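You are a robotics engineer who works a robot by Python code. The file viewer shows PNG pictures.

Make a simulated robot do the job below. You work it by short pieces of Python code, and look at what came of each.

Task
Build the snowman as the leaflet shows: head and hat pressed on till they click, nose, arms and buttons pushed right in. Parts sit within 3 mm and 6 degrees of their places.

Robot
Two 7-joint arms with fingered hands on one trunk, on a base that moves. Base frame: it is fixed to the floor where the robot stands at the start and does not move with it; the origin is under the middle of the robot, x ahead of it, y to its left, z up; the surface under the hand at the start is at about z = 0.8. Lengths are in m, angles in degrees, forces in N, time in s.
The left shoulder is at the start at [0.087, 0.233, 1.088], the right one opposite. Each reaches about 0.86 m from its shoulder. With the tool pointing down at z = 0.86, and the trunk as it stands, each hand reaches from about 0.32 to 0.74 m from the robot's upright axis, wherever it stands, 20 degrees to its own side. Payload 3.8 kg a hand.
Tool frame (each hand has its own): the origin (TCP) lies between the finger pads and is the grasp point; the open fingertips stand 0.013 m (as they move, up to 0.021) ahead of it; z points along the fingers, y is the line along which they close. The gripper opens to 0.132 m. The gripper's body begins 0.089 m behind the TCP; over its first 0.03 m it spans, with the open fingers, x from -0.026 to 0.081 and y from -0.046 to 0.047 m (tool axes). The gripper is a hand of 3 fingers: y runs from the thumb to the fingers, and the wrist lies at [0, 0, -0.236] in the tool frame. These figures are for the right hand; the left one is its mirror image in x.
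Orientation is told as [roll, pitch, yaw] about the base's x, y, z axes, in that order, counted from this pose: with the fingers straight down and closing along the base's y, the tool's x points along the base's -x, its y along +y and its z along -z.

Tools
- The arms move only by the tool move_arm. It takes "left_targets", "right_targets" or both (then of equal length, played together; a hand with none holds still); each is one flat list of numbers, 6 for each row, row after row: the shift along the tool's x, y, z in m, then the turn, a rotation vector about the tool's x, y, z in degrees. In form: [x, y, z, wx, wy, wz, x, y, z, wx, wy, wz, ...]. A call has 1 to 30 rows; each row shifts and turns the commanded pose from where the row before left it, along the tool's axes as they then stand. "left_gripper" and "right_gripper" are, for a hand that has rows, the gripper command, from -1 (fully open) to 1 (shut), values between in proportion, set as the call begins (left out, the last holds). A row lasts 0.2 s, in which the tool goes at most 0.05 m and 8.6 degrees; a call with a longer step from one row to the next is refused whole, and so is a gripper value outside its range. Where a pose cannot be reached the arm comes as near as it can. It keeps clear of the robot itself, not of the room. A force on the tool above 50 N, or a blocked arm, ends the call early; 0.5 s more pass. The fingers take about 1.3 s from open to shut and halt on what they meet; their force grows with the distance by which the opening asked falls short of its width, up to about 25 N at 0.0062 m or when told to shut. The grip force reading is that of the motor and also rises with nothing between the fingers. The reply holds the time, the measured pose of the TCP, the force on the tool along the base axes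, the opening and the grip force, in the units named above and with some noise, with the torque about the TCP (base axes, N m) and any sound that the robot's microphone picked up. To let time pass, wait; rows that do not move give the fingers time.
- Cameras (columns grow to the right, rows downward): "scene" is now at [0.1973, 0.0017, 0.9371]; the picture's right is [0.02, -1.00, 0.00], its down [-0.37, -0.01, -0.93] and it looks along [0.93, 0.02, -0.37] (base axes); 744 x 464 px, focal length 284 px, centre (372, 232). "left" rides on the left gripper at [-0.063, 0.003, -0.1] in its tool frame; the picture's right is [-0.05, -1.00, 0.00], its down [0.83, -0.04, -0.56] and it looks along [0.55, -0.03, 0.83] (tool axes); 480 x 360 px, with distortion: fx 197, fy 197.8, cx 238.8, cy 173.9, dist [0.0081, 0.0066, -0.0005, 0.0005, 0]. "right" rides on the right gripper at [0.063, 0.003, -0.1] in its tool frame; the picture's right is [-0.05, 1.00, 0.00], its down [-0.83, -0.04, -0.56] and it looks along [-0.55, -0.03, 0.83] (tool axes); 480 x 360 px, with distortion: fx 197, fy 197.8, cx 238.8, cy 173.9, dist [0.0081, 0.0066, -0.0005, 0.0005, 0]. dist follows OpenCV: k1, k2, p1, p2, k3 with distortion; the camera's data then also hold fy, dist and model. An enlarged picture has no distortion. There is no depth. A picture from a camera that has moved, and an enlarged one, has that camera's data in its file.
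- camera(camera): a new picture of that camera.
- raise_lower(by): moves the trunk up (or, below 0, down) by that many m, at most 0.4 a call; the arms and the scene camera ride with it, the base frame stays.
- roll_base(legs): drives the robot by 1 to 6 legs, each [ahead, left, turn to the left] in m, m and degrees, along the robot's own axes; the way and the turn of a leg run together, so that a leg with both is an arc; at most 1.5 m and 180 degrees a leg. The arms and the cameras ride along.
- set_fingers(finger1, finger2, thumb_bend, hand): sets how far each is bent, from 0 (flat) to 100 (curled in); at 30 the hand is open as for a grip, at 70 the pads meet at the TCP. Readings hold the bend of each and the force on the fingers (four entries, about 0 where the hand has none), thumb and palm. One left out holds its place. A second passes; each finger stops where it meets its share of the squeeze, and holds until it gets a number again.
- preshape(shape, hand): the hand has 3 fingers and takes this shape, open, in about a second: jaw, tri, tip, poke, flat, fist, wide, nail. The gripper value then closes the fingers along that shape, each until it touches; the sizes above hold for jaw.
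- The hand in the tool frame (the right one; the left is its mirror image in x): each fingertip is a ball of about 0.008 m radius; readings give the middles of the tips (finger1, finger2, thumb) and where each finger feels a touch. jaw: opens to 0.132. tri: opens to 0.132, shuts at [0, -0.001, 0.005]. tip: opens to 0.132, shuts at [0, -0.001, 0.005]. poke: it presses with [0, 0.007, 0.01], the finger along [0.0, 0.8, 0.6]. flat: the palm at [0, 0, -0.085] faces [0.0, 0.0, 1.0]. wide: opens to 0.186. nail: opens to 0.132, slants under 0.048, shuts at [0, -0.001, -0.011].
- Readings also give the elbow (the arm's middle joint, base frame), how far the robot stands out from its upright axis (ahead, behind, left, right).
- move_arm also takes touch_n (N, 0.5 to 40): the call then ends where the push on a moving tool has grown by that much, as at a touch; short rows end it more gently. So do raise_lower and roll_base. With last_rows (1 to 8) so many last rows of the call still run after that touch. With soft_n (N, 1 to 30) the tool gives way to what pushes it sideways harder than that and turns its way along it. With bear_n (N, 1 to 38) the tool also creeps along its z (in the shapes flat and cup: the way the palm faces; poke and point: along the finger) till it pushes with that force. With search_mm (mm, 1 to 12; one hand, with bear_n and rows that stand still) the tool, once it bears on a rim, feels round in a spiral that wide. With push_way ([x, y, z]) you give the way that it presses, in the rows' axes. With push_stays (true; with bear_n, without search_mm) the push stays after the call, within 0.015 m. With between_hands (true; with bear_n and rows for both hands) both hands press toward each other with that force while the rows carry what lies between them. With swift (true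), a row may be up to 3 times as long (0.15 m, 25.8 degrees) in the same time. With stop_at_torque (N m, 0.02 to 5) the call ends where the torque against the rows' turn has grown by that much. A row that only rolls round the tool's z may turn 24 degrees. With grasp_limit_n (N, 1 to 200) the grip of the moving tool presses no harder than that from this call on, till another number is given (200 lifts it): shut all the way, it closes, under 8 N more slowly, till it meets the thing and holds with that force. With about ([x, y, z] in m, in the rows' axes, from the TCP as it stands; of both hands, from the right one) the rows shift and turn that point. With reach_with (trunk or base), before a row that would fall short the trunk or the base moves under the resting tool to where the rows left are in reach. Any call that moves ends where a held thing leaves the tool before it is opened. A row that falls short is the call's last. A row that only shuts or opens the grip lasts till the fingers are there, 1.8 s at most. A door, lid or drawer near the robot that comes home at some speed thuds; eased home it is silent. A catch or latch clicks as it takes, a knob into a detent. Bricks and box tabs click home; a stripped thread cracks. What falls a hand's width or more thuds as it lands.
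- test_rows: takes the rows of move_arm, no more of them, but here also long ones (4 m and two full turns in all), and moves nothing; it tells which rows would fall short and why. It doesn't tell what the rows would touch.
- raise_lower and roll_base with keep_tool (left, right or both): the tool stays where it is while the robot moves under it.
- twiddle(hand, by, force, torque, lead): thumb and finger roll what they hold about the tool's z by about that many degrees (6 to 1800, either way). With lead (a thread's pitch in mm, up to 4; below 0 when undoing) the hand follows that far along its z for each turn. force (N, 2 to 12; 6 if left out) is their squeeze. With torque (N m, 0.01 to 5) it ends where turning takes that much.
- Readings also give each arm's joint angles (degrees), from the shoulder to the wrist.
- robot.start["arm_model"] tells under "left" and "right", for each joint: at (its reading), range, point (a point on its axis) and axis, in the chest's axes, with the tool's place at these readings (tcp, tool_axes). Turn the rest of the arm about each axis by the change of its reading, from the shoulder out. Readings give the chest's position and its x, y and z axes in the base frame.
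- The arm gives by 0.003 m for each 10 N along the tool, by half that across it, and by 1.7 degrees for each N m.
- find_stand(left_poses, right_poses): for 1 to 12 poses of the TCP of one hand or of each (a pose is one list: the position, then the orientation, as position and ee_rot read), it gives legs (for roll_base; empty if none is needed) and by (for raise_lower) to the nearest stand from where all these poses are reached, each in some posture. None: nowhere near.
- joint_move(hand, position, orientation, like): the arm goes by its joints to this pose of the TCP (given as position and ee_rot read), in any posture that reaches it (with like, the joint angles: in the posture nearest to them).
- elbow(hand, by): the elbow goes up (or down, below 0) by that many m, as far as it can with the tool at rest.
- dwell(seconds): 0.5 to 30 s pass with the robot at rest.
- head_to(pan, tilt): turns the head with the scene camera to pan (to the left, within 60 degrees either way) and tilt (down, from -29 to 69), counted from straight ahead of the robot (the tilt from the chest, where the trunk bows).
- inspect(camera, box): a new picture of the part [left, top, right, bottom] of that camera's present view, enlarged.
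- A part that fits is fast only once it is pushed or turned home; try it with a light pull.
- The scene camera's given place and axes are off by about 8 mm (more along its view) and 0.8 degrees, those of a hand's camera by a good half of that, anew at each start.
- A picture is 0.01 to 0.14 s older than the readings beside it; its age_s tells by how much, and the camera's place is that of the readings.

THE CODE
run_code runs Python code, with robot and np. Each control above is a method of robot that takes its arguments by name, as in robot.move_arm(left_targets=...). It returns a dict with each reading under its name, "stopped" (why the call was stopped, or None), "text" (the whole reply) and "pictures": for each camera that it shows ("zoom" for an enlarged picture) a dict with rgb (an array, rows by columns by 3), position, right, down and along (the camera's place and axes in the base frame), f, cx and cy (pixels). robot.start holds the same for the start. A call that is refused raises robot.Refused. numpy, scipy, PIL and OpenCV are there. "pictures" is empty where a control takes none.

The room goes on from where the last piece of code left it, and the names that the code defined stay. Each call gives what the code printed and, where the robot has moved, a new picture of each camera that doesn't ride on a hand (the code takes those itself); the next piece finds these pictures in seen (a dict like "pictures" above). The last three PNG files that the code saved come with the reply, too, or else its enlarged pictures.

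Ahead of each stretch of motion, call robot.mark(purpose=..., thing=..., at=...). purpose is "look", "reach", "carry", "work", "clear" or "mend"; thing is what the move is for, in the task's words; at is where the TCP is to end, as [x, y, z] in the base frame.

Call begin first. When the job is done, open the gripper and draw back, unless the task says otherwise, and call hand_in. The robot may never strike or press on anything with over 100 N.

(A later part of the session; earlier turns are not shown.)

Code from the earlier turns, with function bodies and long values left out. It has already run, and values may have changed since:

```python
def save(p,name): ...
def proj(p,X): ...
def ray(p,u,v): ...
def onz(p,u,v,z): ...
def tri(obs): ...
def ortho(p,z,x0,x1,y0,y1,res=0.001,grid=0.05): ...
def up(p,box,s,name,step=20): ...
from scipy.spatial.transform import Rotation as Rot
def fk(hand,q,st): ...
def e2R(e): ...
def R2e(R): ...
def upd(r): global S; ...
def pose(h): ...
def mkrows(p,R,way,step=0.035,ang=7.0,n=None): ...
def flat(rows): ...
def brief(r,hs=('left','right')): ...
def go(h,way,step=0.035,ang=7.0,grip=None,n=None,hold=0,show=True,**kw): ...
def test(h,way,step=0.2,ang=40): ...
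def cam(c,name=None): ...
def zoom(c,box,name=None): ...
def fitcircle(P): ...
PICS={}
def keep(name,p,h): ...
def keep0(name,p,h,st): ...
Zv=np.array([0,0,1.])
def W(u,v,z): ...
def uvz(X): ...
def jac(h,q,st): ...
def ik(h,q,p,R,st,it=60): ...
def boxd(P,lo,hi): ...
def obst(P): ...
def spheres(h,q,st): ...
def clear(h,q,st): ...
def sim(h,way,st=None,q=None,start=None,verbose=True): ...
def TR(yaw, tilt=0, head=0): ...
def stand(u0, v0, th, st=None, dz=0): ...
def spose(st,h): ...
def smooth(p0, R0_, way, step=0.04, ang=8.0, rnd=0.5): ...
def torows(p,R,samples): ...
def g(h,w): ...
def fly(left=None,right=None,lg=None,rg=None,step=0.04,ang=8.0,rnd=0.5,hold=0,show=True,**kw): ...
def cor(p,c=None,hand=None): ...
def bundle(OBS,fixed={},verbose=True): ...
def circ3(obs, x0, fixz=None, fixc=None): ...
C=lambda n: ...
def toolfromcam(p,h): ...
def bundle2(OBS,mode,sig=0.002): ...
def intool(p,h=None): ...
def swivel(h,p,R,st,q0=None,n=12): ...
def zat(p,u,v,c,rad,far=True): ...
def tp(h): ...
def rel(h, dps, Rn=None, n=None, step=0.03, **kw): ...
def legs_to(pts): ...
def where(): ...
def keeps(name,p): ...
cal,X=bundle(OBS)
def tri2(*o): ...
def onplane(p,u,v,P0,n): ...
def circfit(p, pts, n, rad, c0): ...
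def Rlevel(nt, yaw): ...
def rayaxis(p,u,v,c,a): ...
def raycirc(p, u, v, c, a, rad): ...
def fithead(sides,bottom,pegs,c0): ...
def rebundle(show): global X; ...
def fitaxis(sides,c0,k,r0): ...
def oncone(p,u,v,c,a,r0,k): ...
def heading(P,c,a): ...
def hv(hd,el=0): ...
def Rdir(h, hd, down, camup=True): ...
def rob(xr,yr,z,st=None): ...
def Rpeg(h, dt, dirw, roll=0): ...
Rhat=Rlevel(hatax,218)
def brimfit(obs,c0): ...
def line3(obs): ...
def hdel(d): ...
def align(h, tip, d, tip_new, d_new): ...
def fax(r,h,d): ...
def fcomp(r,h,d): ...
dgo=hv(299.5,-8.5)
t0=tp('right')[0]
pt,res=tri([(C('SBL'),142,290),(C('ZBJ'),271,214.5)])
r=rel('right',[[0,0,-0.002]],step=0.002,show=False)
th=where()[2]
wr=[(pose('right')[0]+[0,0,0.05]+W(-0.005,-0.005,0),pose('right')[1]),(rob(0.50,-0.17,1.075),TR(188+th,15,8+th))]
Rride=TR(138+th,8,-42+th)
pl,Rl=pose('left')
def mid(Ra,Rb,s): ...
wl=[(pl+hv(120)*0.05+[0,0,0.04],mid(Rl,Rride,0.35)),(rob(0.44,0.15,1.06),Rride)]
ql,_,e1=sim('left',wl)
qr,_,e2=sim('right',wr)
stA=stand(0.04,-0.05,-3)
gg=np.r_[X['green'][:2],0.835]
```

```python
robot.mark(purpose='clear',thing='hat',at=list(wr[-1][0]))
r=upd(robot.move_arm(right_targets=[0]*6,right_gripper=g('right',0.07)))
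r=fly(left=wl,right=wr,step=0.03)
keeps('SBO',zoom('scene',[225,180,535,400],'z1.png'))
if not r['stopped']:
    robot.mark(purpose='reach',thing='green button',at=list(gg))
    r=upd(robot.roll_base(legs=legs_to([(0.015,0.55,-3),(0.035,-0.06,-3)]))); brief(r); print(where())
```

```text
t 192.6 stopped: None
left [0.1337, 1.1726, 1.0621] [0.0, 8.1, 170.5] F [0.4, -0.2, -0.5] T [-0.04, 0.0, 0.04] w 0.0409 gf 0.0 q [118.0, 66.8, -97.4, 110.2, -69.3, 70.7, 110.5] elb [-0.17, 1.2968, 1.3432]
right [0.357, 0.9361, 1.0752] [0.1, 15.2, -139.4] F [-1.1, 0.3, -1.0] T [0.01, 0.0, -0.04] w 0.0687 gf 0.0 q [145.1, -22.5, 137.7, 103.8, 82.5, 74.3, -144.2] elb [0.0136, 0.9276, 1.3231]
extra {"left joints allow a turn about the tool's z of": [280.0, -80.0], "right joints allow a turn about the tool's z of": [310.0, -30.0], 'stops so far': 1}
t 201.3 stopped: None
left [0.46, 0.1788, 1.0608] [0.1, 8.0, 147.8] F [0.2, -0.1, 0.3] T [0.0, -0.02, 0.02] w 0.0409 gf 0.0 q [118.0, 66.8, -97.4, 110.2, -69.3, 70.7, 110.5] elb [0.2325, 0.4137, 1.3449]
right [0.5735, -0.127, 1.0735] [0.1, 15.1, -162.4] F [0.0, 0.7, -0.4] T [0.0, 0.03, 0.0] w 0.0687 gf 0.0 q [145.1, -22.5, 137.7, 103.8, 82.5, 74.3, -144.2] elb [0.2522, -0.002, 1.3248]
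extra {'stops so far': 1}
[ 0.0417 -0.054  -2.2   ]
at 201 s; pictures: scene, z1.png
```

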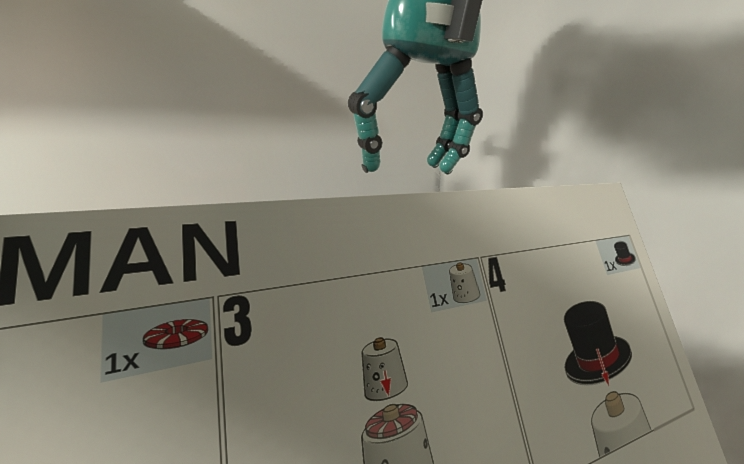

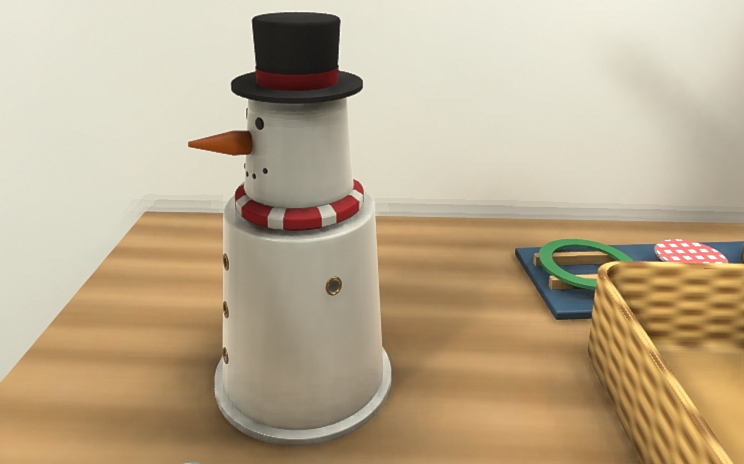

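```python
Rb=TR(138,1,-42); gg=np.r_[X['green'][:2],0.8355]
way=[(gg+W(-0.02,0.04,0.12),Rb),(gg+[0,0,0.028],Rb)]
q,w,e=sim('left',way+[(gg,Rb)])
robot.mark(purpose='reach',thing='green button',at=list(gg))
if e<0.002: r=fly(left=way,lg=g('left',0.036),hold=1)
print(tp('left')[0],gg+[0,0,0.028])
keep('ZCA',zoom('left',[170,70,310,175],'z1.png'),'left'); keep('PR26',cam('right','b.png'),'right')
print(proj(C('ZCA'),X['green']))
```

```text
q [ 109.   32. -100.   75.  -69.   71.  110.] err 0.0000 elbow uvz [0.394 0.19  1.274]
  q [ 101.   18. -102.   58.  -72.   67.  106.] err 0.0000 elbow uvz [0.399 0.13  1.203]
  q [  98.   16. -102.   55.  -73.   65.  105.] err 0.0000 elbow uvz [0.398 0.125 1.184]
  clear {'leaflet': (0.067, 'upper'), 'shelf': (0.065, 'fore')} emax 0.0000
t 203.5 stopped: None
left [0.5824, 0.0274, 0.8637] [0.3, 1.0, 149.7] F [-0.1, -0.1, 0.1] T [-0.04, 0.0, 0.0] w 0.0356 gf 0.0 q [100.1, 18.6, -100.3, 57.7, -72.4, 67.6, 105.4] elb [0.3628, 0.2101, 1.2016]
extra {"left joints allow a turn about the tool's z of": [280.0, -70.0], 'stops so far': 1}
[0.5839 0.0269 0.8633] [0.5822 0.0286 0.8635]
[[238.837  232.1395]]
at 204 s; pictures: scene, z1.png, b.png
```

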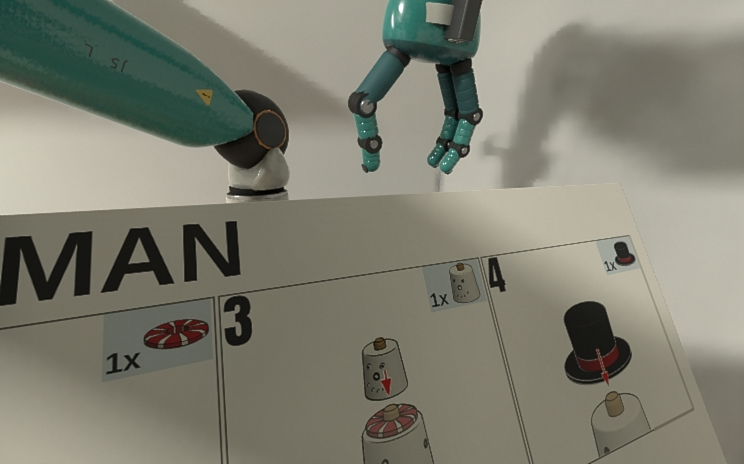

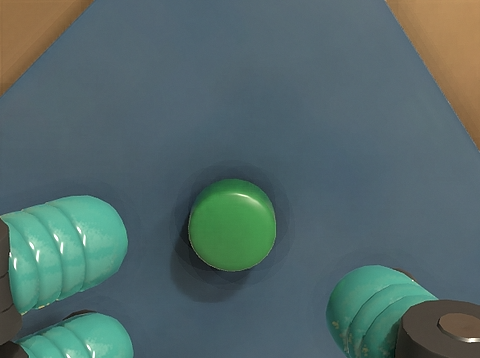

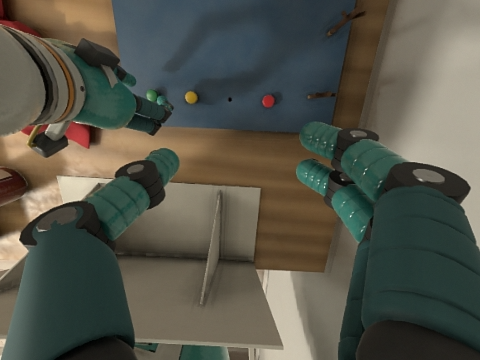

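```python
def btn_in_tool(pic,u,v,ztop=0.8305):
    t,R=toolfromcam(PICS[pic],PICS[pic]['hand']); P=onz(C(pic),u,v,ztop); return P,R.T@(P-t),t,R
P,pt_,t,R=btn_in_tool('ZCA',232.5,232); print(P,pt_,[np.round(rayaxis(C('ZCA'),u,v,P,Zv),4) for u,v in [(189,228),(276,228)]])
tgt=np.r_[P[:2],0.8385]-R@[0,0.002,0]
r=rel('left',[tgt-t,[0,0,-0.005]],n=[3,4],touch_n=2.0,hold=1); print(tp('left')[0],r.get('left_touch'))
keep('ZCB',zoom('left',[170,100,310,205],'z1.png'),'left')
t,R=toolfromcam(PICS['ZCB'],'left'); print(proj(C('ZCB'),t+R@[0,0.002,0.0045]))
```

```text
[0.5813 0.0275 0.8305] [-0.0031  0.0006  0.0328] [array([0.0093, 0.0014]), array([-0.0093,  0.0009])]
t 206.2 stopped: stopped in row 8 (left hand): the force on the tool changed by as much as was asked; the commanded pose now lies on the row's line, as far along as the tool got
left [0.5811, 0.0301, 0.8348] [0.3, 1.0, 149.8] F [0.2, 0.5, 0.1] T [-0.04, 0.02, 0.0] w 0.0356 gf 0.1 q [97.5, 17.2, -101.3, 56.2, -73.6, 65.5, 105.0] elb [0.3636, 0.2081, 1.1813]
extra {'left_touch': [[-0.0153, 0.0266, 0.0148], None, None], "left joints allow a turn about the tool's z of": [270.0, -70.0], 'stops so far': 1, 'stopped in row 8 (left hand)': "the force on the tool changed by as much as was asked; the commanded pose now lies on the row's line, as far along as the tool got"}
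[0.5813 0.0295 0.8352] [[-0.0153, 0.0266, 0.0148], None, None]
[[224.67   208.6817]]
at 206 s; pictures: scene, z1.png
```

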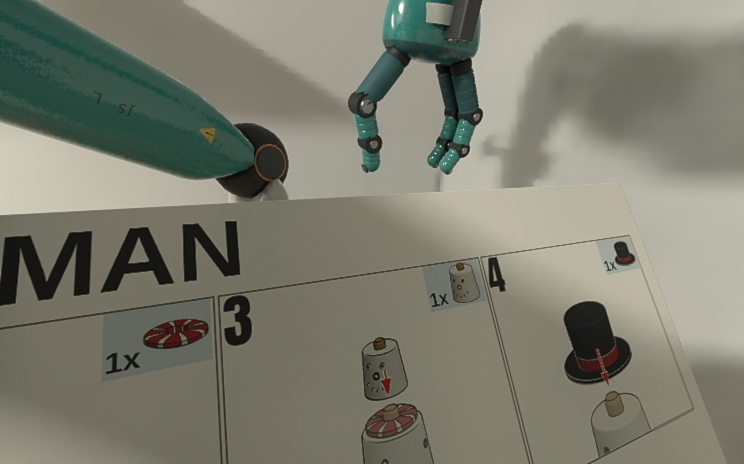

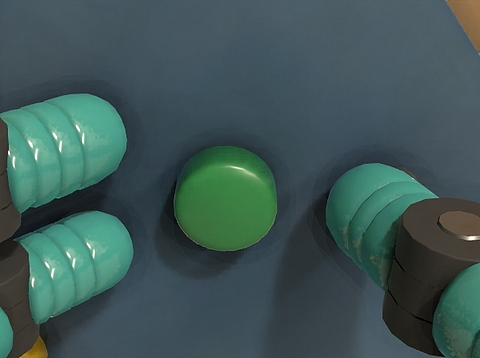

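```python
r=upd(robot.move_arm(left_targets=[0]*6,left_gripper=1.0,grasp_limit_n=10)); r=upd(robot.dwell(seconds=0.7)); brief(r,('left',)); print(r['left_fingertips'],r['left_finger forces'],r['left_bend'])
keep('ZCC',zoom('left',[170,100,310,205],'z1.png'),'left');
```

```text
t 208.4 stopped: None
left [0.5813, 0.0302, 0.8349] [0.3, 1.0, 149.8] F [-0.3, 0.7, 0.2] T [0.03, -0.03, -0.04] w 0.0074 gf 7.0 q [97.5, 17.3, -101.3, 56.3, -73.7, 65.4, 105.1] elb [0.3636, 0.2081, 1.1813]
extra {'left_mean force': [-0.03, -0.24, 0.73], 'left_touch': [[-0.0073, 0.0065, 0.0059], [0.007, 0.0082, 0.0057], [0.0004, -0.0064, 0.0046]], 'right_mean force': [-0.17, 0.07, -0.2], 'stops so far': 1}
[[-0.0115, 0.0113, 0.0041], [0.0128, 0.0122, 0.0051], [0.0003, -0.0141, 0.0039]] [2.5, 4.1, 0.1, 0.1, 7.0, 0.0] [68.0, 68.0, 67.0]
at 208 s; pictures: scene, z1.png
```

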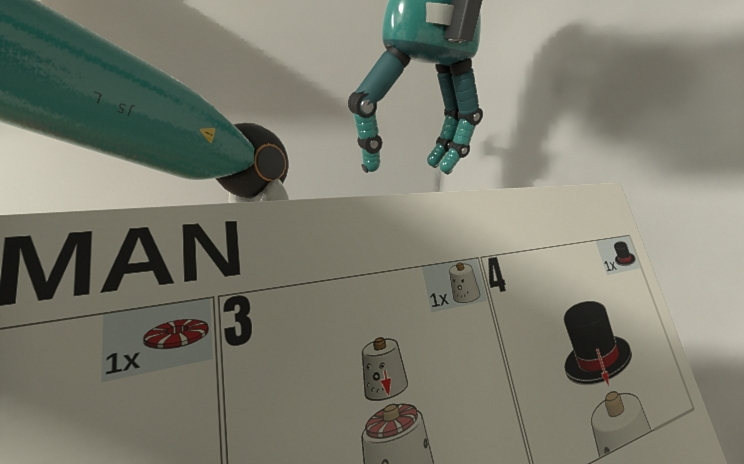

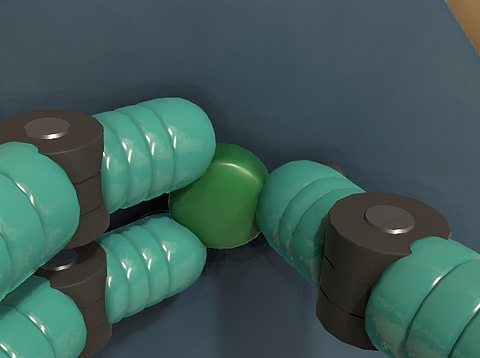

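```python
robot.mark(purpose='carry',thing='green button',at=list(pose('left')[0]+[0,0,0.04]))
r=rel('left',[[0,0,0.005],[0,0,0.012],[0,0,0.023]],step=0.008,hold=1); print(r['left_fingertips'],r['left_finger forces'])
keep('ZCD',zoom('left',[170,100,310,205],'z1.png'),'left'); keep('ZCE',zoom('right',[105,70,195,137],'z2.png'),'right');
```

```text
t 209.9 stopped: None
left [0.5807, 0.0305, 0.8762] [0.4, 1.1, 149.8] F [-0.6, 0.7, 0.7] T [0.04, 0.02, 0.0] w 0.0074 gf 7.2 q [101.2, 20.3, -99.9, 60.0, -72.3, 68.1, 106.1] elb [0.3607, 0.2212, 1.2091]
extra {'left_touch': [[-0.0071, 0.007, 0.0058], [0.0071, 0.0076, 0.006], [0.0006, -0.0077, 0.0046]], "left joints allow a turn about the tool's z of": [280.0, -70.0], 'stops so far': 1}
[[-0.0115, 0.0113, 0.0041], [0.0128, 0.0122, 0.0051], [0.0003, -0.0141, 0.0039]] [2.6, 4.3, 0.1, 0.0, 6.6, 0.0]
at 210 s; pictures: scene, z1.png, z2.png
```

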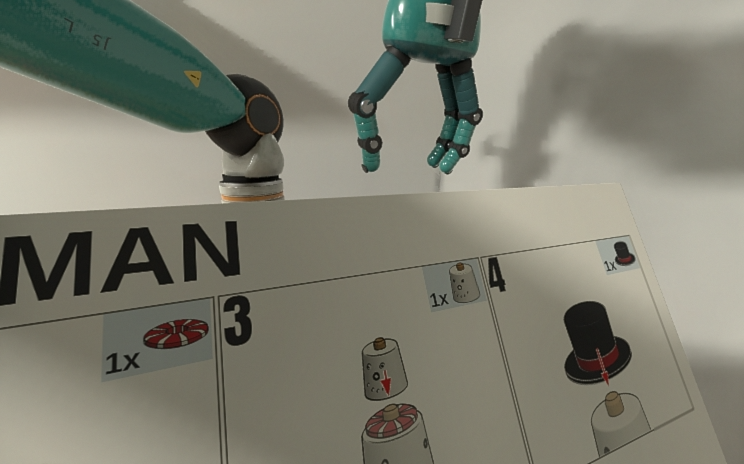

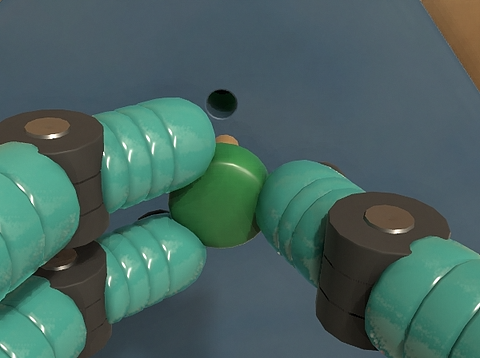

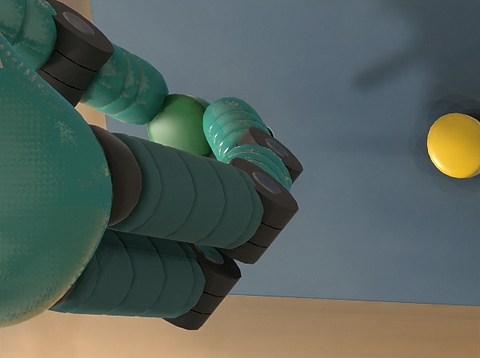

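```python
th=where()[2]; p0,R_=pose('left')
wl=[(p0+W(-0.02,0.04,0.08),R_),(rob(0.44,0.15,1.06),TR(140+th,6,-40+th))]
q,w,e=sim('left',wl)
robot.mark(purpose='carry',thing='green button',at=list(X['c2']))
if e<0.002:
    r=fly(left=wl,show=False)
    r=upd(robot.roll_base(legs=legs_to([(0.015,0.55,-2.5),(0.015,0.825,21)]))); brief(r); print(where())
    keeps('SCA',zoom('scene',[225,180,535,400],'z1.png'))
    for k in ['c1','c2','c3','hp2']: print(k,proj(C('SCA'),X[k]))
```

```text
q [108.  33. -98.  76. -70.  72. 110.] err 0.0000 elbow uvz [0.395 0.195 1.271]
  q [117.  65. -96. 109. -69.  73. 113.] err 0.0000 elbow uvz [0.317 0.349 1.342]
  clear {'shelf': (0.062, 'fore')} emax 0.0000
t 220.7 stopped: None
left [0.1341, 1.1781, 1.0612] [-0.2, 5.8, 172.6] F [-0.3, -0.7, -0.7] T [0.01, 0.01, 0.02] w 0.0083 gf 7.2 q [116.6, 65.4, -95.2, 108.5, -69.5, 74.3, 112.7] elb [-0.1596, 1.3, 1.3391]
right [0.3572, 0.9394, 1.0734] [0.1, 15.2, -139.6] F [-0.3, -0.2, -1.0] T [0.03, 0.0, 0.0] w 0.0687 gf 0.0 q [145.1, -22.5, 137.7, 103.8, 82.5, 74.3, -144.2] elb [0.0129, 0.9307, 1.326]
extra {'left_touch': [[-0.0073, 0.0072, 0.0059], [0.0064, 0.0088, 0.0058], [0.0003, -0.0072, 0.0058]], 'stops so far': 1}
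[ 0.0179  0.8225 20.6   ]
c1 [[228.5471 265.9764]]
c2 [[228.4321 314.2984]]
c3 [[228.2655 360.9816]]
hp2 [[300.4803  68.9546]]
at 221 s; pictures: scene, z1.png
```

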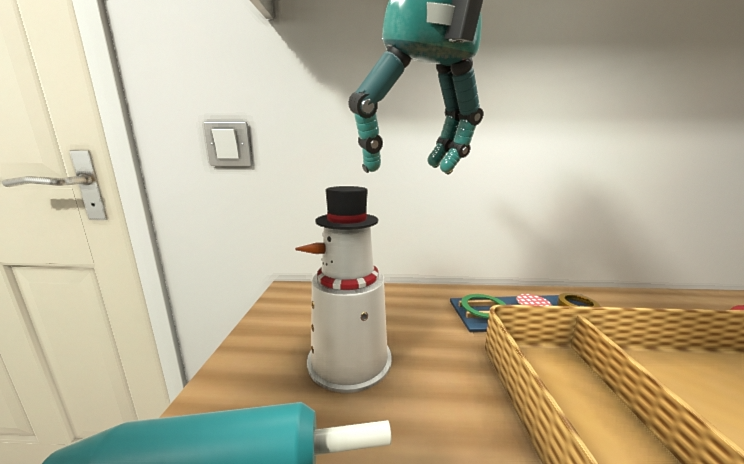

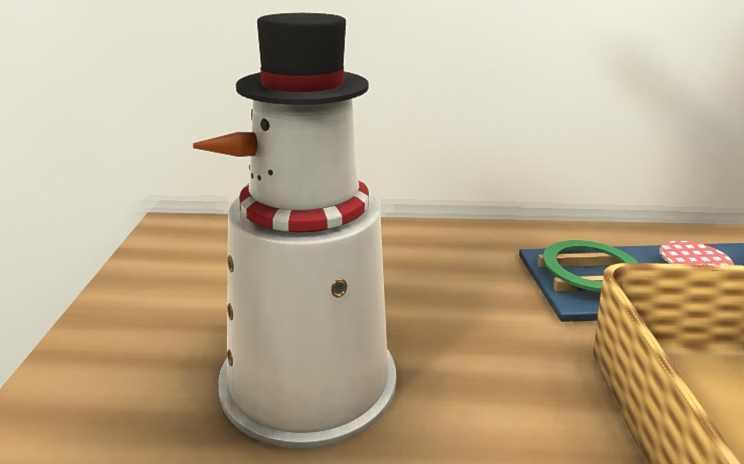

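```python
F=120.0; dgo=hv(F+180,-9)
Rbt=Rpeg('left',[0,-0.03,1],dgo); tipt=np.array([0,0.001,0.032])
preB=X['c2']-dgo*0.035-Rbt@tipt
pl,Rl=pose('left')
wl=[(preB+hv(F)*0.04+[0,0,0.09],mid(Rl,Rbt,0.6)),(preB,Rbt)]
hold=np.r_[X['hp2'][:2],1.0215]+W(0.0005,0,0)-Rhat[:,2]*0.005
dl=pose('right')[0]-tp('right')[0]
wr=[(hold+dl+[0,0,0.045],Rhat),(hold+dl,Rhat)]
q,w,e1=sim('left',wl+[(preB+dgo*0.052,Rbt)]); q,w,e2=sim('right',wr); print(test('left',wl+[(preB+dgo*0.052,Rbt)]))
```

```text
q [ 88.  45. -89.  61. -22.  70. 136.] err 0.0000 elbow uvz [0.198 1.279 1.183]
  q [ 61.  45. -78.  74.   4.  36. 147.] err 0.0000 elbow uvz [0.133 1.296 1.055]
  q [ 62.  37. -78.  69.   4.  34. 147.] err 0.0000 elbow uvz [0.161 1.265 1.043]
  clear {'gun': (0.039, 'palm'), 'table': (0.046, 'wrist')} emax 0.0000
  q [ 142.  -22.  139.   90.   82.   75. -141.] err 0.0000 elbow uvz [0.221 0.907 1.317]
  q [ 139.  -23.  142.   91.   85.   70. -143.] err 0.0001 elbow uvz [0.225 0.911 1.301]
  clear {'shelf': (0.018, 'fore')} emax 0.0001
every row is in reach
left fingertips at the last pose, as now bent (base frame): [[0.333, 1.063, 0.882], [0.331, 1.066, 0.858], [0.313, 1.048, 0.87]]
at 221 s; pictures: scene
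```

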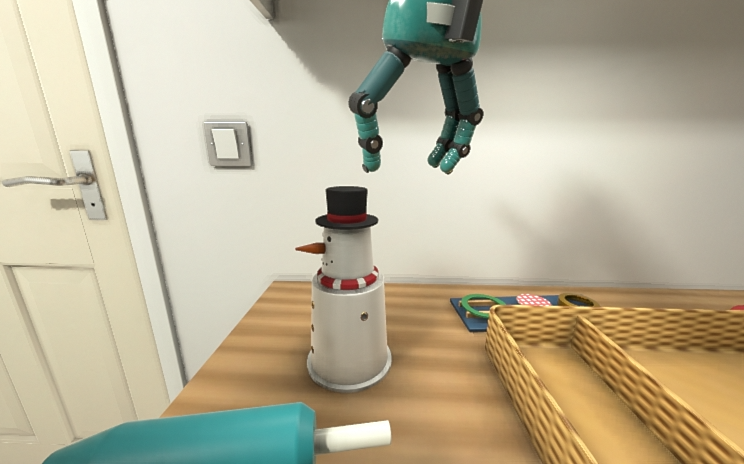

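```python
robot.mark(purpose='carry',thing='green button',at=list(preB+dgo*0.052))
r=fly(left=wl,right=wr,step=0.03,hold=1)
keep('PL27',cam('left','a.png'),'left'); keep('PR27',cam('right','b.png'),'right'); keeps('SCB',zoom('scene',[230,280,354,357],'z1.png'))
print(tp('right')[0],hold)
```

```text
t 225.3 stopped: None
left [0.2855, 1.0997, 0.8784] [0.9, -81.0, -47.0] F [0.1, -0.3, -0.2] T [0.0, 0.0, -0.02] w 0.0084 gf 6.5 q [60.4, 44.7, -77.0, 74.5, 3.6, 36.1, 147.9] elb [-0.1386, 1.2955, 1.0526]
right [0.3649, 1.0135, 1.0266] [0.0, 15.0, -129.7] F [-0.7, 0.2, -0.1] T [0.01, -0.03, 0.04] w 0.0687 gf 0.1 q [138.2, -23.8, 139.9, 91.2, 86.3, 71.6, -143.6] elb [0.0308, 0.9414, 1.2974]
extra {'left_touch': [[-0.006, 0.0064, 0.0066], [0.0062, 0.0082, 0.0063], [0.0005, -0.0069, 0.0049]], "left joints allow a turn about the tool's z of": [360.0, -50.0], "right joints allow a turn about the tool's z of": [310.0, -30.0], 'stops so far': 1}
[0.3662 1.014  1.0265] [0.3659 1.0135 1.0263]
at 225 s; pictures: scene, a.png, b.png, z1.png
```

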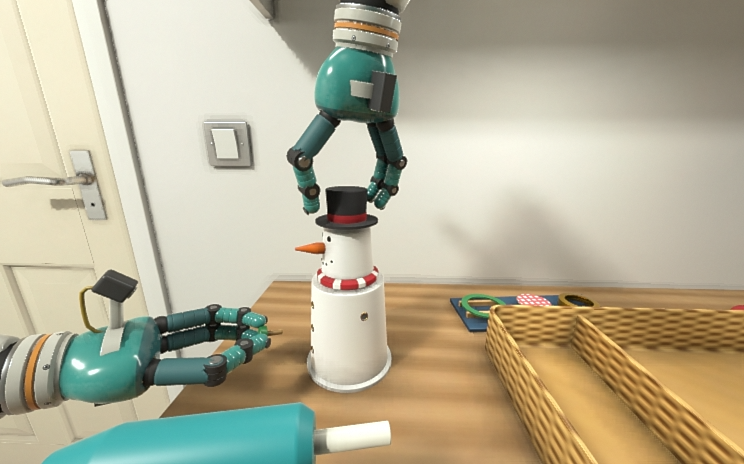

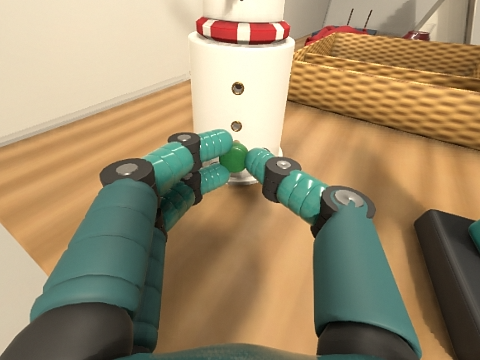

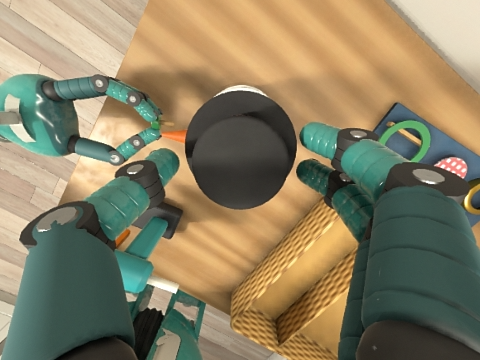

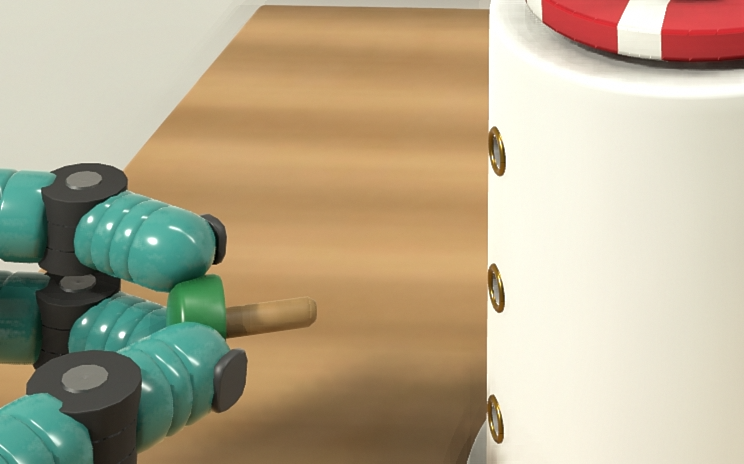

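```python
keep('ZCF',zoom('left',[215,72,260,106],'z1.png'),'left'); keep('ZCG',zoom('right',[140,105,200,150],'z2.png'),'right'); keep('ZCH',zoom('left',[190,105,280,175],'z3.png'),'left')
print(hdel(X['c1']-C('ZCF')['position']),np.linalg.norm(X['c1']-C('ZCF')['position']),C('ZCF')['f'])
```

```text
[299.8 -19.9] 0.16871295862711527 2100.8
at 225 s; pictures: z1.png, z2.png, z3.png
```

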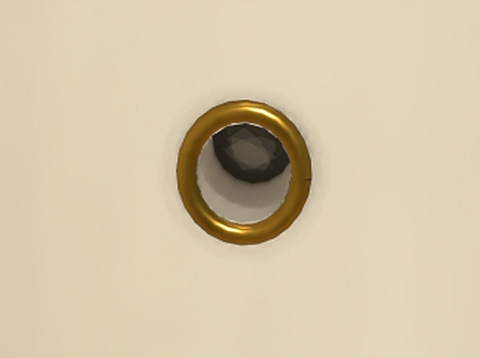

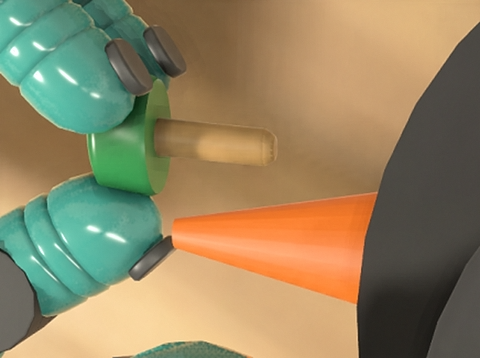

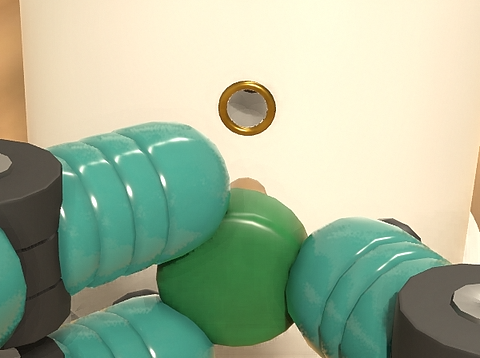

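```python
tip,res=tri([(C('SCB'),314,310),(C('ZCG'),272,147.5),(C('ZCH'),248,190)]); print('tip',uvz(tip),res)
root,res=tri([(C('SCB'),225,322),(C('ZCG'),160,138)]); print('root',uvz(root),res)
tip2,res=tri([(C('SCB'),314,310),(C('ZCG'),272,147.5)]); print('tip2',uvz(tip2),res,hdel(tip2-root),np.linalg.norm(tip2-root))
dp=line3([('SCB',(228,321.5),(310,310.5)),('ZCG',(163,138.5),(268,147))]); dp*=np.sign(dp@dgo); print(hdel(dp))
hole,res=tri([(C('SCB'),496.5,288),(C('ZCH'),247,108)]); print('hole',uvz(hole),res)
tipL,res=tri([(C('SCB'),314,310),(C('ZCH'),248,190)]); print('tip by scene+left',uvz(tipL),res)
tl,Rl=tp('left'); print(Rl.T@(tipL-tl),Rl.T@dp)
```

```text
tip [0.5264 0.9908 0.8756] [0.001  0.001  0.0007]
root [0.5182 1.0057 0.8776] [0.001 0.001]
tip2 [0.5264 0.9911 0.8747] [0.0009 0.0009] [299.4  -9.6] 0.017024953023610963
[299.6  -9.4]
hole [0.5464 0.9585 0.8675] [0.0007 0.0007]
tip by scene+left [0.5266 0.99   0.8753] [0.0006 0.0006]
[0.0002 0.0012 0.0316] [ 0.0066 -0.0408  0.9991]
at 225 s; pictures: none, as the robot has not moved
```

```python
robot.mark(purpose='work',thing='green button',at=list(preB+dgo*0.052))
r=upd(robot.move_arm(right_targets=[0]*6,right_gripper=1.0,grasp_limit_n=200))
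dgo=hv(299,-10.5)
p1,R1=align('left',tipL,dp,hole-dgo*0.006,dgo); pr,Rr=pose('right')
r=fly(left=[(p1,R1)],right=[(pr+[0,0,-0.005],Rr)],step=0.01,hold=2)
keeps('SCC',zoom('scene',[260,285,364,350],'z1.png')); keep('ZCI',zoom('left',[195,105,285,175],'z3.png'),'left');
```

```text
t 228.6 stopped: None
left [0.3081, 1.0768, 0.8714] [0.9, -80.0, -47.6] F [0.0, -0.6, -0.7] T [-0.02, 0.0, 0.0] w 0.0084 gf 7.4 q [62.5, 39.8, -78.4, 70.5, 3.1, 35.1, 148.8] elb [-0.1154, 1.2784, 1.0476]
right [0.3646, 1.013, 1.025] [0.1, 15.3, -129.8] F [-1.6, -0.1, 5.3] T [-0.02, 0.04, 0.01] w 0.0409 gf 25.1 q [138.6, -23.4, 141.0, 91.2, 85.8, 70.5, -143.7] elb [0.0294, 0.9401, 1.296]
extra {'left_mean force': [-0.2, 0.25, 0.22], 'left_touch': [[-0.0061, 0.0076, 0.0063], [0.0073, 0.0083, 0.0054], [-0.0002, -0.0068, 0.0047]], 'right_mean force': [-0.84, -0.15, 6.3], 'right_touch': [[0.0087, 0.0245, 0.0038], [-0.0094, 0.0246, 0.0053], [0.0005, -0.0231, 0.0032]], "left joints allow a turn about the tool's z of": [360.0, -50.0], "right joints allow a turn about the tool's z of": [310.0, -30.0], 'stops so far': 1}
at 229 s; pictures: scene, z1.png, z3.png
```

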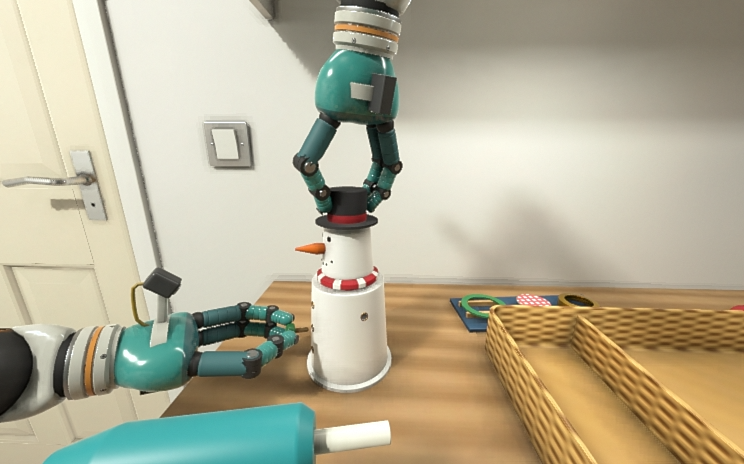

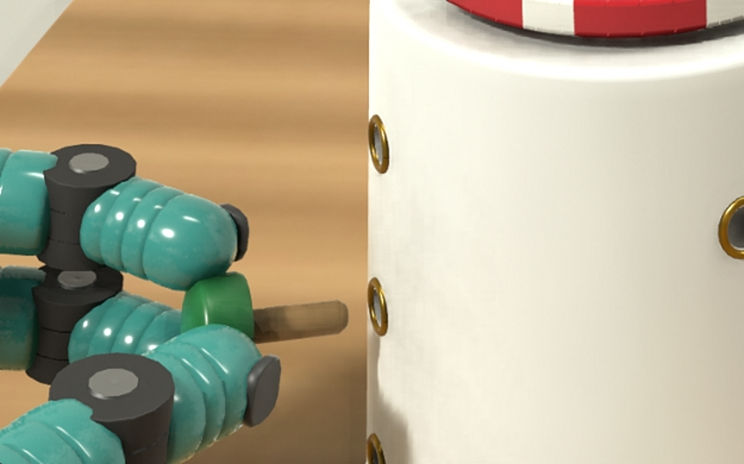

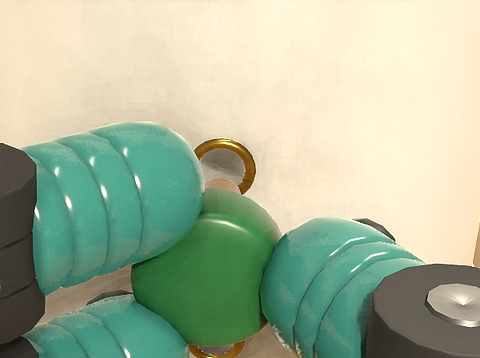

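```python
def miss(tobs,hobs,d):
    tip,r1=tri([(C(n),u,v) for n,u,v in tobs]); hole,r2=tri([(C(n),u,v) for n,u,v in hobs])
    s=np.cross(Zv,d); s/=np.linalg.norm(s); e=hole-tip
    print('tip',uvz(tip),r1,'hole',uvz(hole),r2,'gap %.1f, need left %.1f up %.1f mm'%(1e3*e@d,1e3*e@s,1e3*e@np.cross(d,s)))
    return tip,hole,e-(e@d)*d,e@d
tip,hole,cv,gap=miss([('SCC',345,315.5),('ZCI',222,190)],[('SCC',378,306.5),('ZCI',223.5,168)],dgo)
```

```text
tip [0.5439 0.964  0.8664] [0.0002 0.0002] hole [0.5468 0.9589 0.8662] [0.0002 0.0002] gap 5.9, need left 0.1 up 0.9 mm
at 229 s; pictures: none, as the robot has not moved
```

```python
t0=tp('left')[0]
r=rel('left',[dgo*0.003+cv,dgo*0.022],step=0.0025,touch_n=3,hold=3,show=False); print((tp('left')[0]-t0)@dgo,fcomp(r,'left',dgo),r.get('heard'),r['stopped'],r.get('left_touch'),r['left_finger forces'],r.get('right_ft_force'))
keeps('SCD',zoom('scene',[260,285,364,350],'z1.png')); keep('ZCJ',zoom('left',[195,105,285,175],'z3.png'),'left');
```

```text
0.02220122237441647 [ 0.18 -0.28 -0.88] None stopped in row 12 (left hand): the force on the tool changed by as much as was asked; the commanded pose now lies on the row's line, as far along as the tool got [[-0.0074, 0.0067, 0.0053], [0.007, 0.0088, 0.0059], [-0.0001, -0.0068, 0.0049]] [3.9, 6.2, 0.0, 0.0, 7.8, 0.0] [-0.7, 0.5, -0.1]
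at 231 s; pictures: scene, z1.png, z3.png
```

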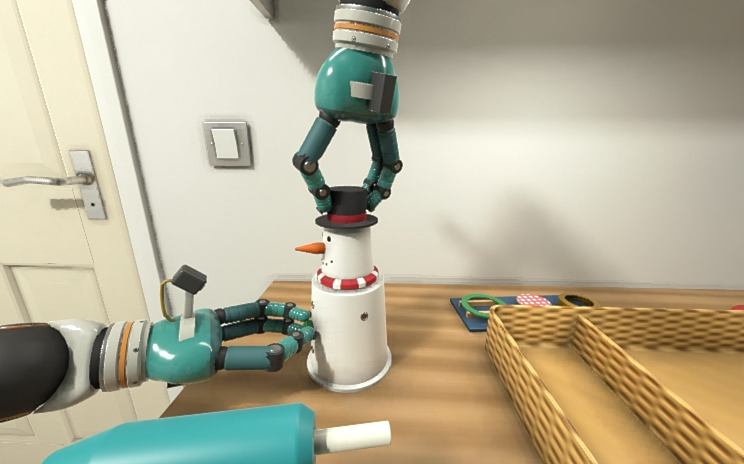

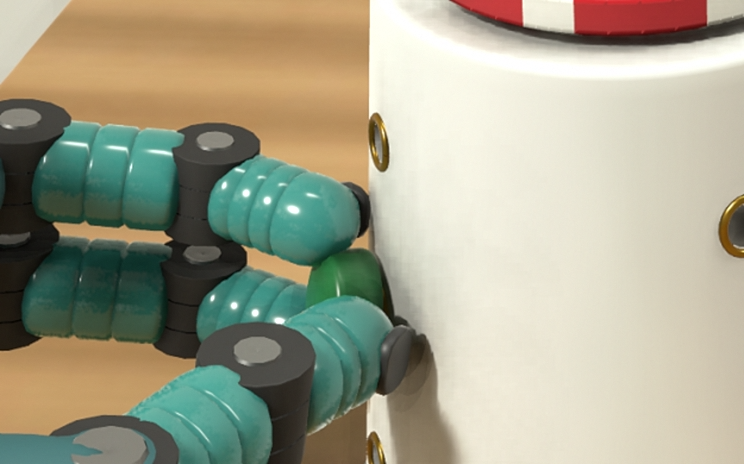

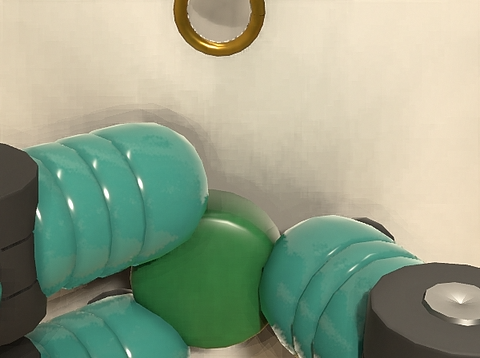

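```python
t0=tp('left')[0]; pl,Rl=pose('left'); pr,Rr=pose('right')
r=upd(robot.move_arm(left_targets=[0]*18,right_targets=flat(torows(pr,Rr,[(pr+[0,0,-0.003*k],Rr) for k in (1,2,3)])),left_gripper=1.0,grasp_limit_n=25))
print(r['left_finger forces'],r['left_grip_force'],r['right_ft_force'])
r=rel('left',[dgo*0.007],step=0.0014,hold=3,show=False); print('push',(tp('left')[0]-t0)@dgo,fcomp(r,'left',dgo),r.get('heard'),r['stopped'],r.get('left_touch'),r['left_finger forces'],r.get('right_mean force'))
keeps('SCE',zoom('scene',[260,285,364,350],'z1.png')); keep('ZCK',zoom('left',[195,105,285,175],'z3.png'),'left');
```

```text
[10.0, 11.3, 0.1, 0.1, 16.6, 0.0] 17.7 [-2.2, -0.5, 14.0]
push 0.0006457839806936025 [-7.51 -1.39 -0.11] None None [[-0.0098, 0.0072, 0.0096], [0.0067, 0.0076, 0.0065], [-0.0001, -0.0054, 0.004]] [19.5, 14.9, 0.1, 0.0, 24.6, 0.0] [-0.77, -0.59, 13.0]
at 235 s; pictures: scene, z1.png, z3.png
```

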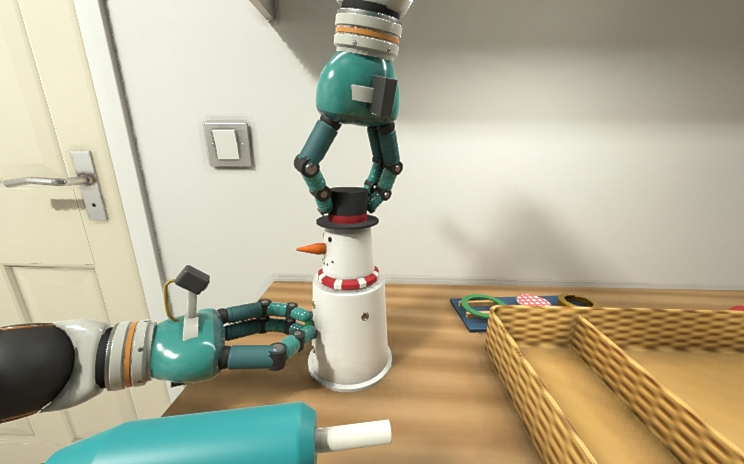

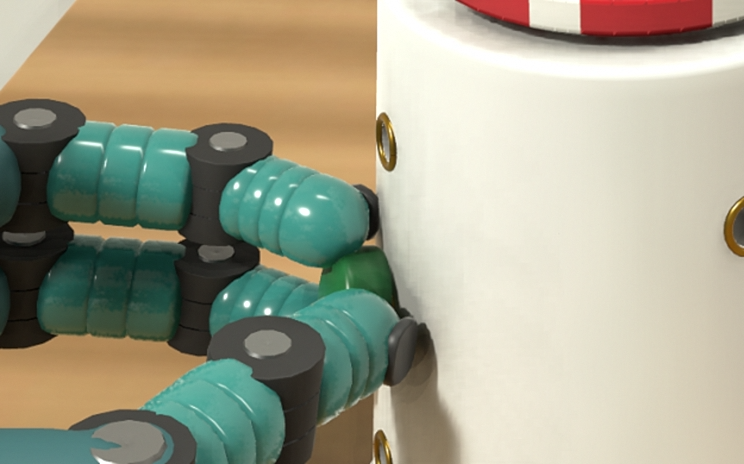

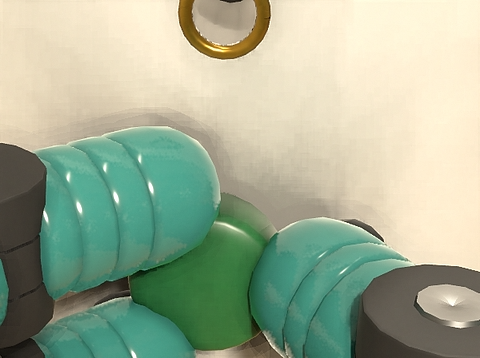

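```python
for k,dd in enumerate([0.005,0.0015,0.0015]):
    r=rel('left',[-dgo*dd],step=0.0017,hold=3,show=False); print('back',round((tp('left')[0]-t0)@dgo,4),fcomp(r,'left',dgo),r.get('heard'),r['stopped'],r['left_finger forces'])
    keeps('SCF%d'%k,zoom('scene',[290,305,340,336],'z%d.png'%k))
    if fcomp(r,'left',dgo)[0]>1.5: break
```

```text
back 0.0014 [-1.1   0.25 -2.  ] None None [12.0, 15.2, 0.0, 0.0, 22.0, 0.0]
back 0.0002 [ 1.91  0.75 -2.07] None None [10.4, 16.2, 0.0, 0.1, 20.9, 0.0]
at 237 s; pictures: scene, z0.png, z1.png
```

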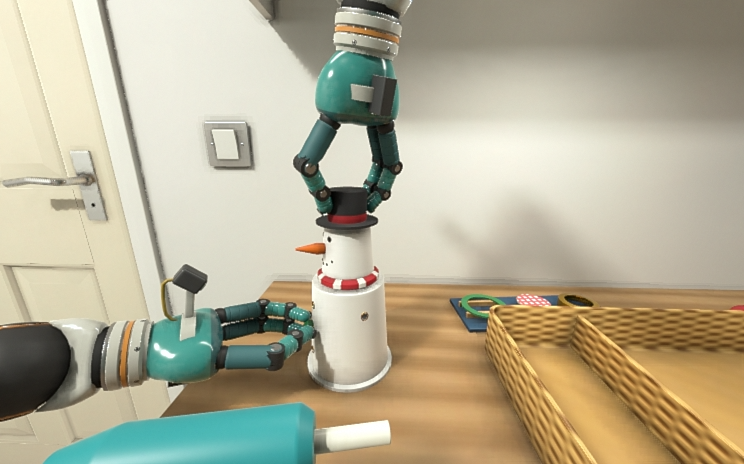

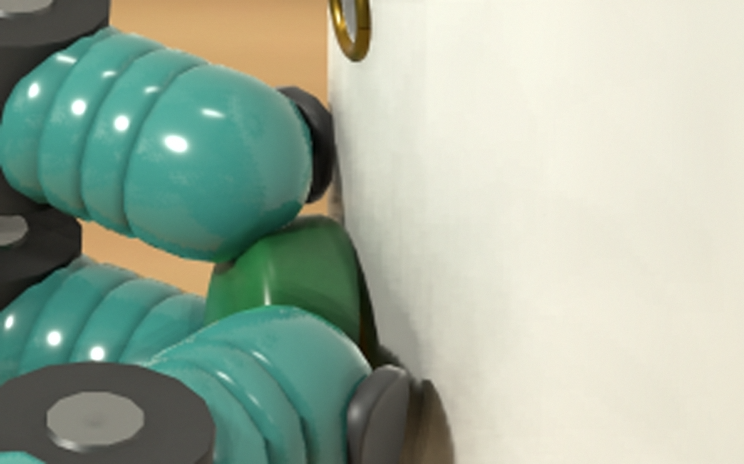

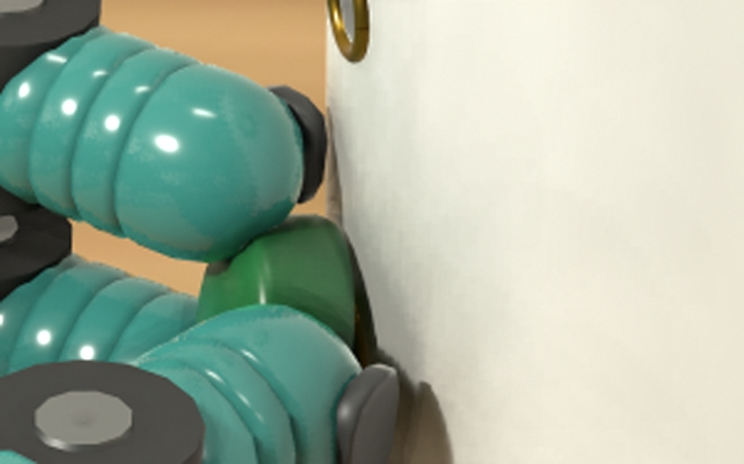

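```python
r=rel('left',[np.array([0,0,-0.001])+hv(29)*0.0003,-dgo*0.0015],step=0.0008,hold=3,show=False); print('back',round((tp('left')[0]-t0)@dgo,4),fcomp(r,'left',dgo),r.get('heard'),r['stopped'],r['left_finger forces'])
keeps('SCG',zoom('scene',[290,305,340,336],'z1.png'));
```

```text
back -0.0002 [-0.03  0.94  0.28] None None [10.2, 12.9, 0.1, 0.0, 15.8, 0.0]
at 239 s; pictures: scene, z1.png
```

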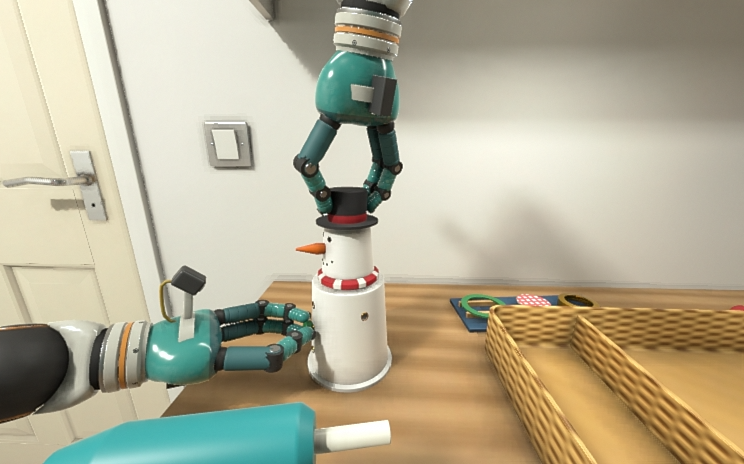

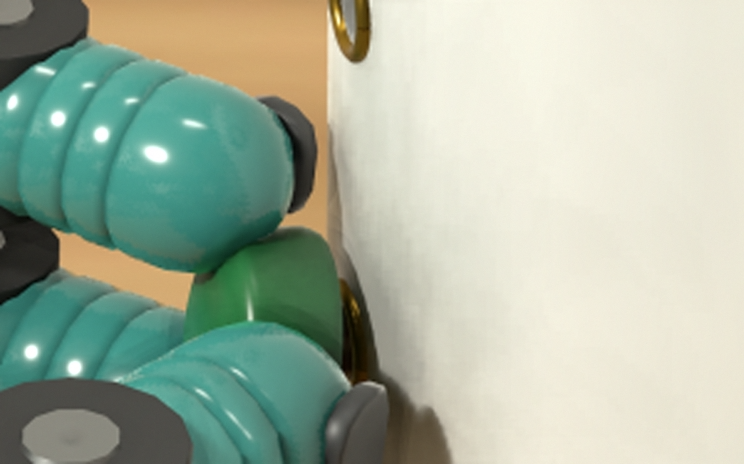

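```python
r=rel('left',[dgo*0.0045+[0,0,0.0003]],step=0.0012,hold=3,show=False,grasp_limit_n=10); print('in',round((tp('left')[0]-t0)@dgo,4),fcomp(r,'left',dgo),r['stopped'],r['left_finger forces'])
keeps('SCH',zoom('scene',[290,305,340,336],'z1.png'))
robot.mark(purpose='clear',thing='green button',at=list(pose('left')[0]-dgo*0.04))
r=upd(robot.move_arm(left_targets=[0]*6,left_gripper=g('left',0.034),grasp_limit_n=200))
r=rel('left',[-dgo*0.035],step=0.015,show=False)
keeps('SCI',zoom('scene',[280,295,354,341],'z2.png')); keep('ZCL',zoom('left',[195,85,285,175],'z3.png'),'left');
```

```text
in 0.0004 [-3.68  0.25  0.4 ] None [10.9, 8.5, 0.0, 0.1, 10.2, 0.1]
at 243 s; pictures: scene, z1.png, z2.png, z3.png
```

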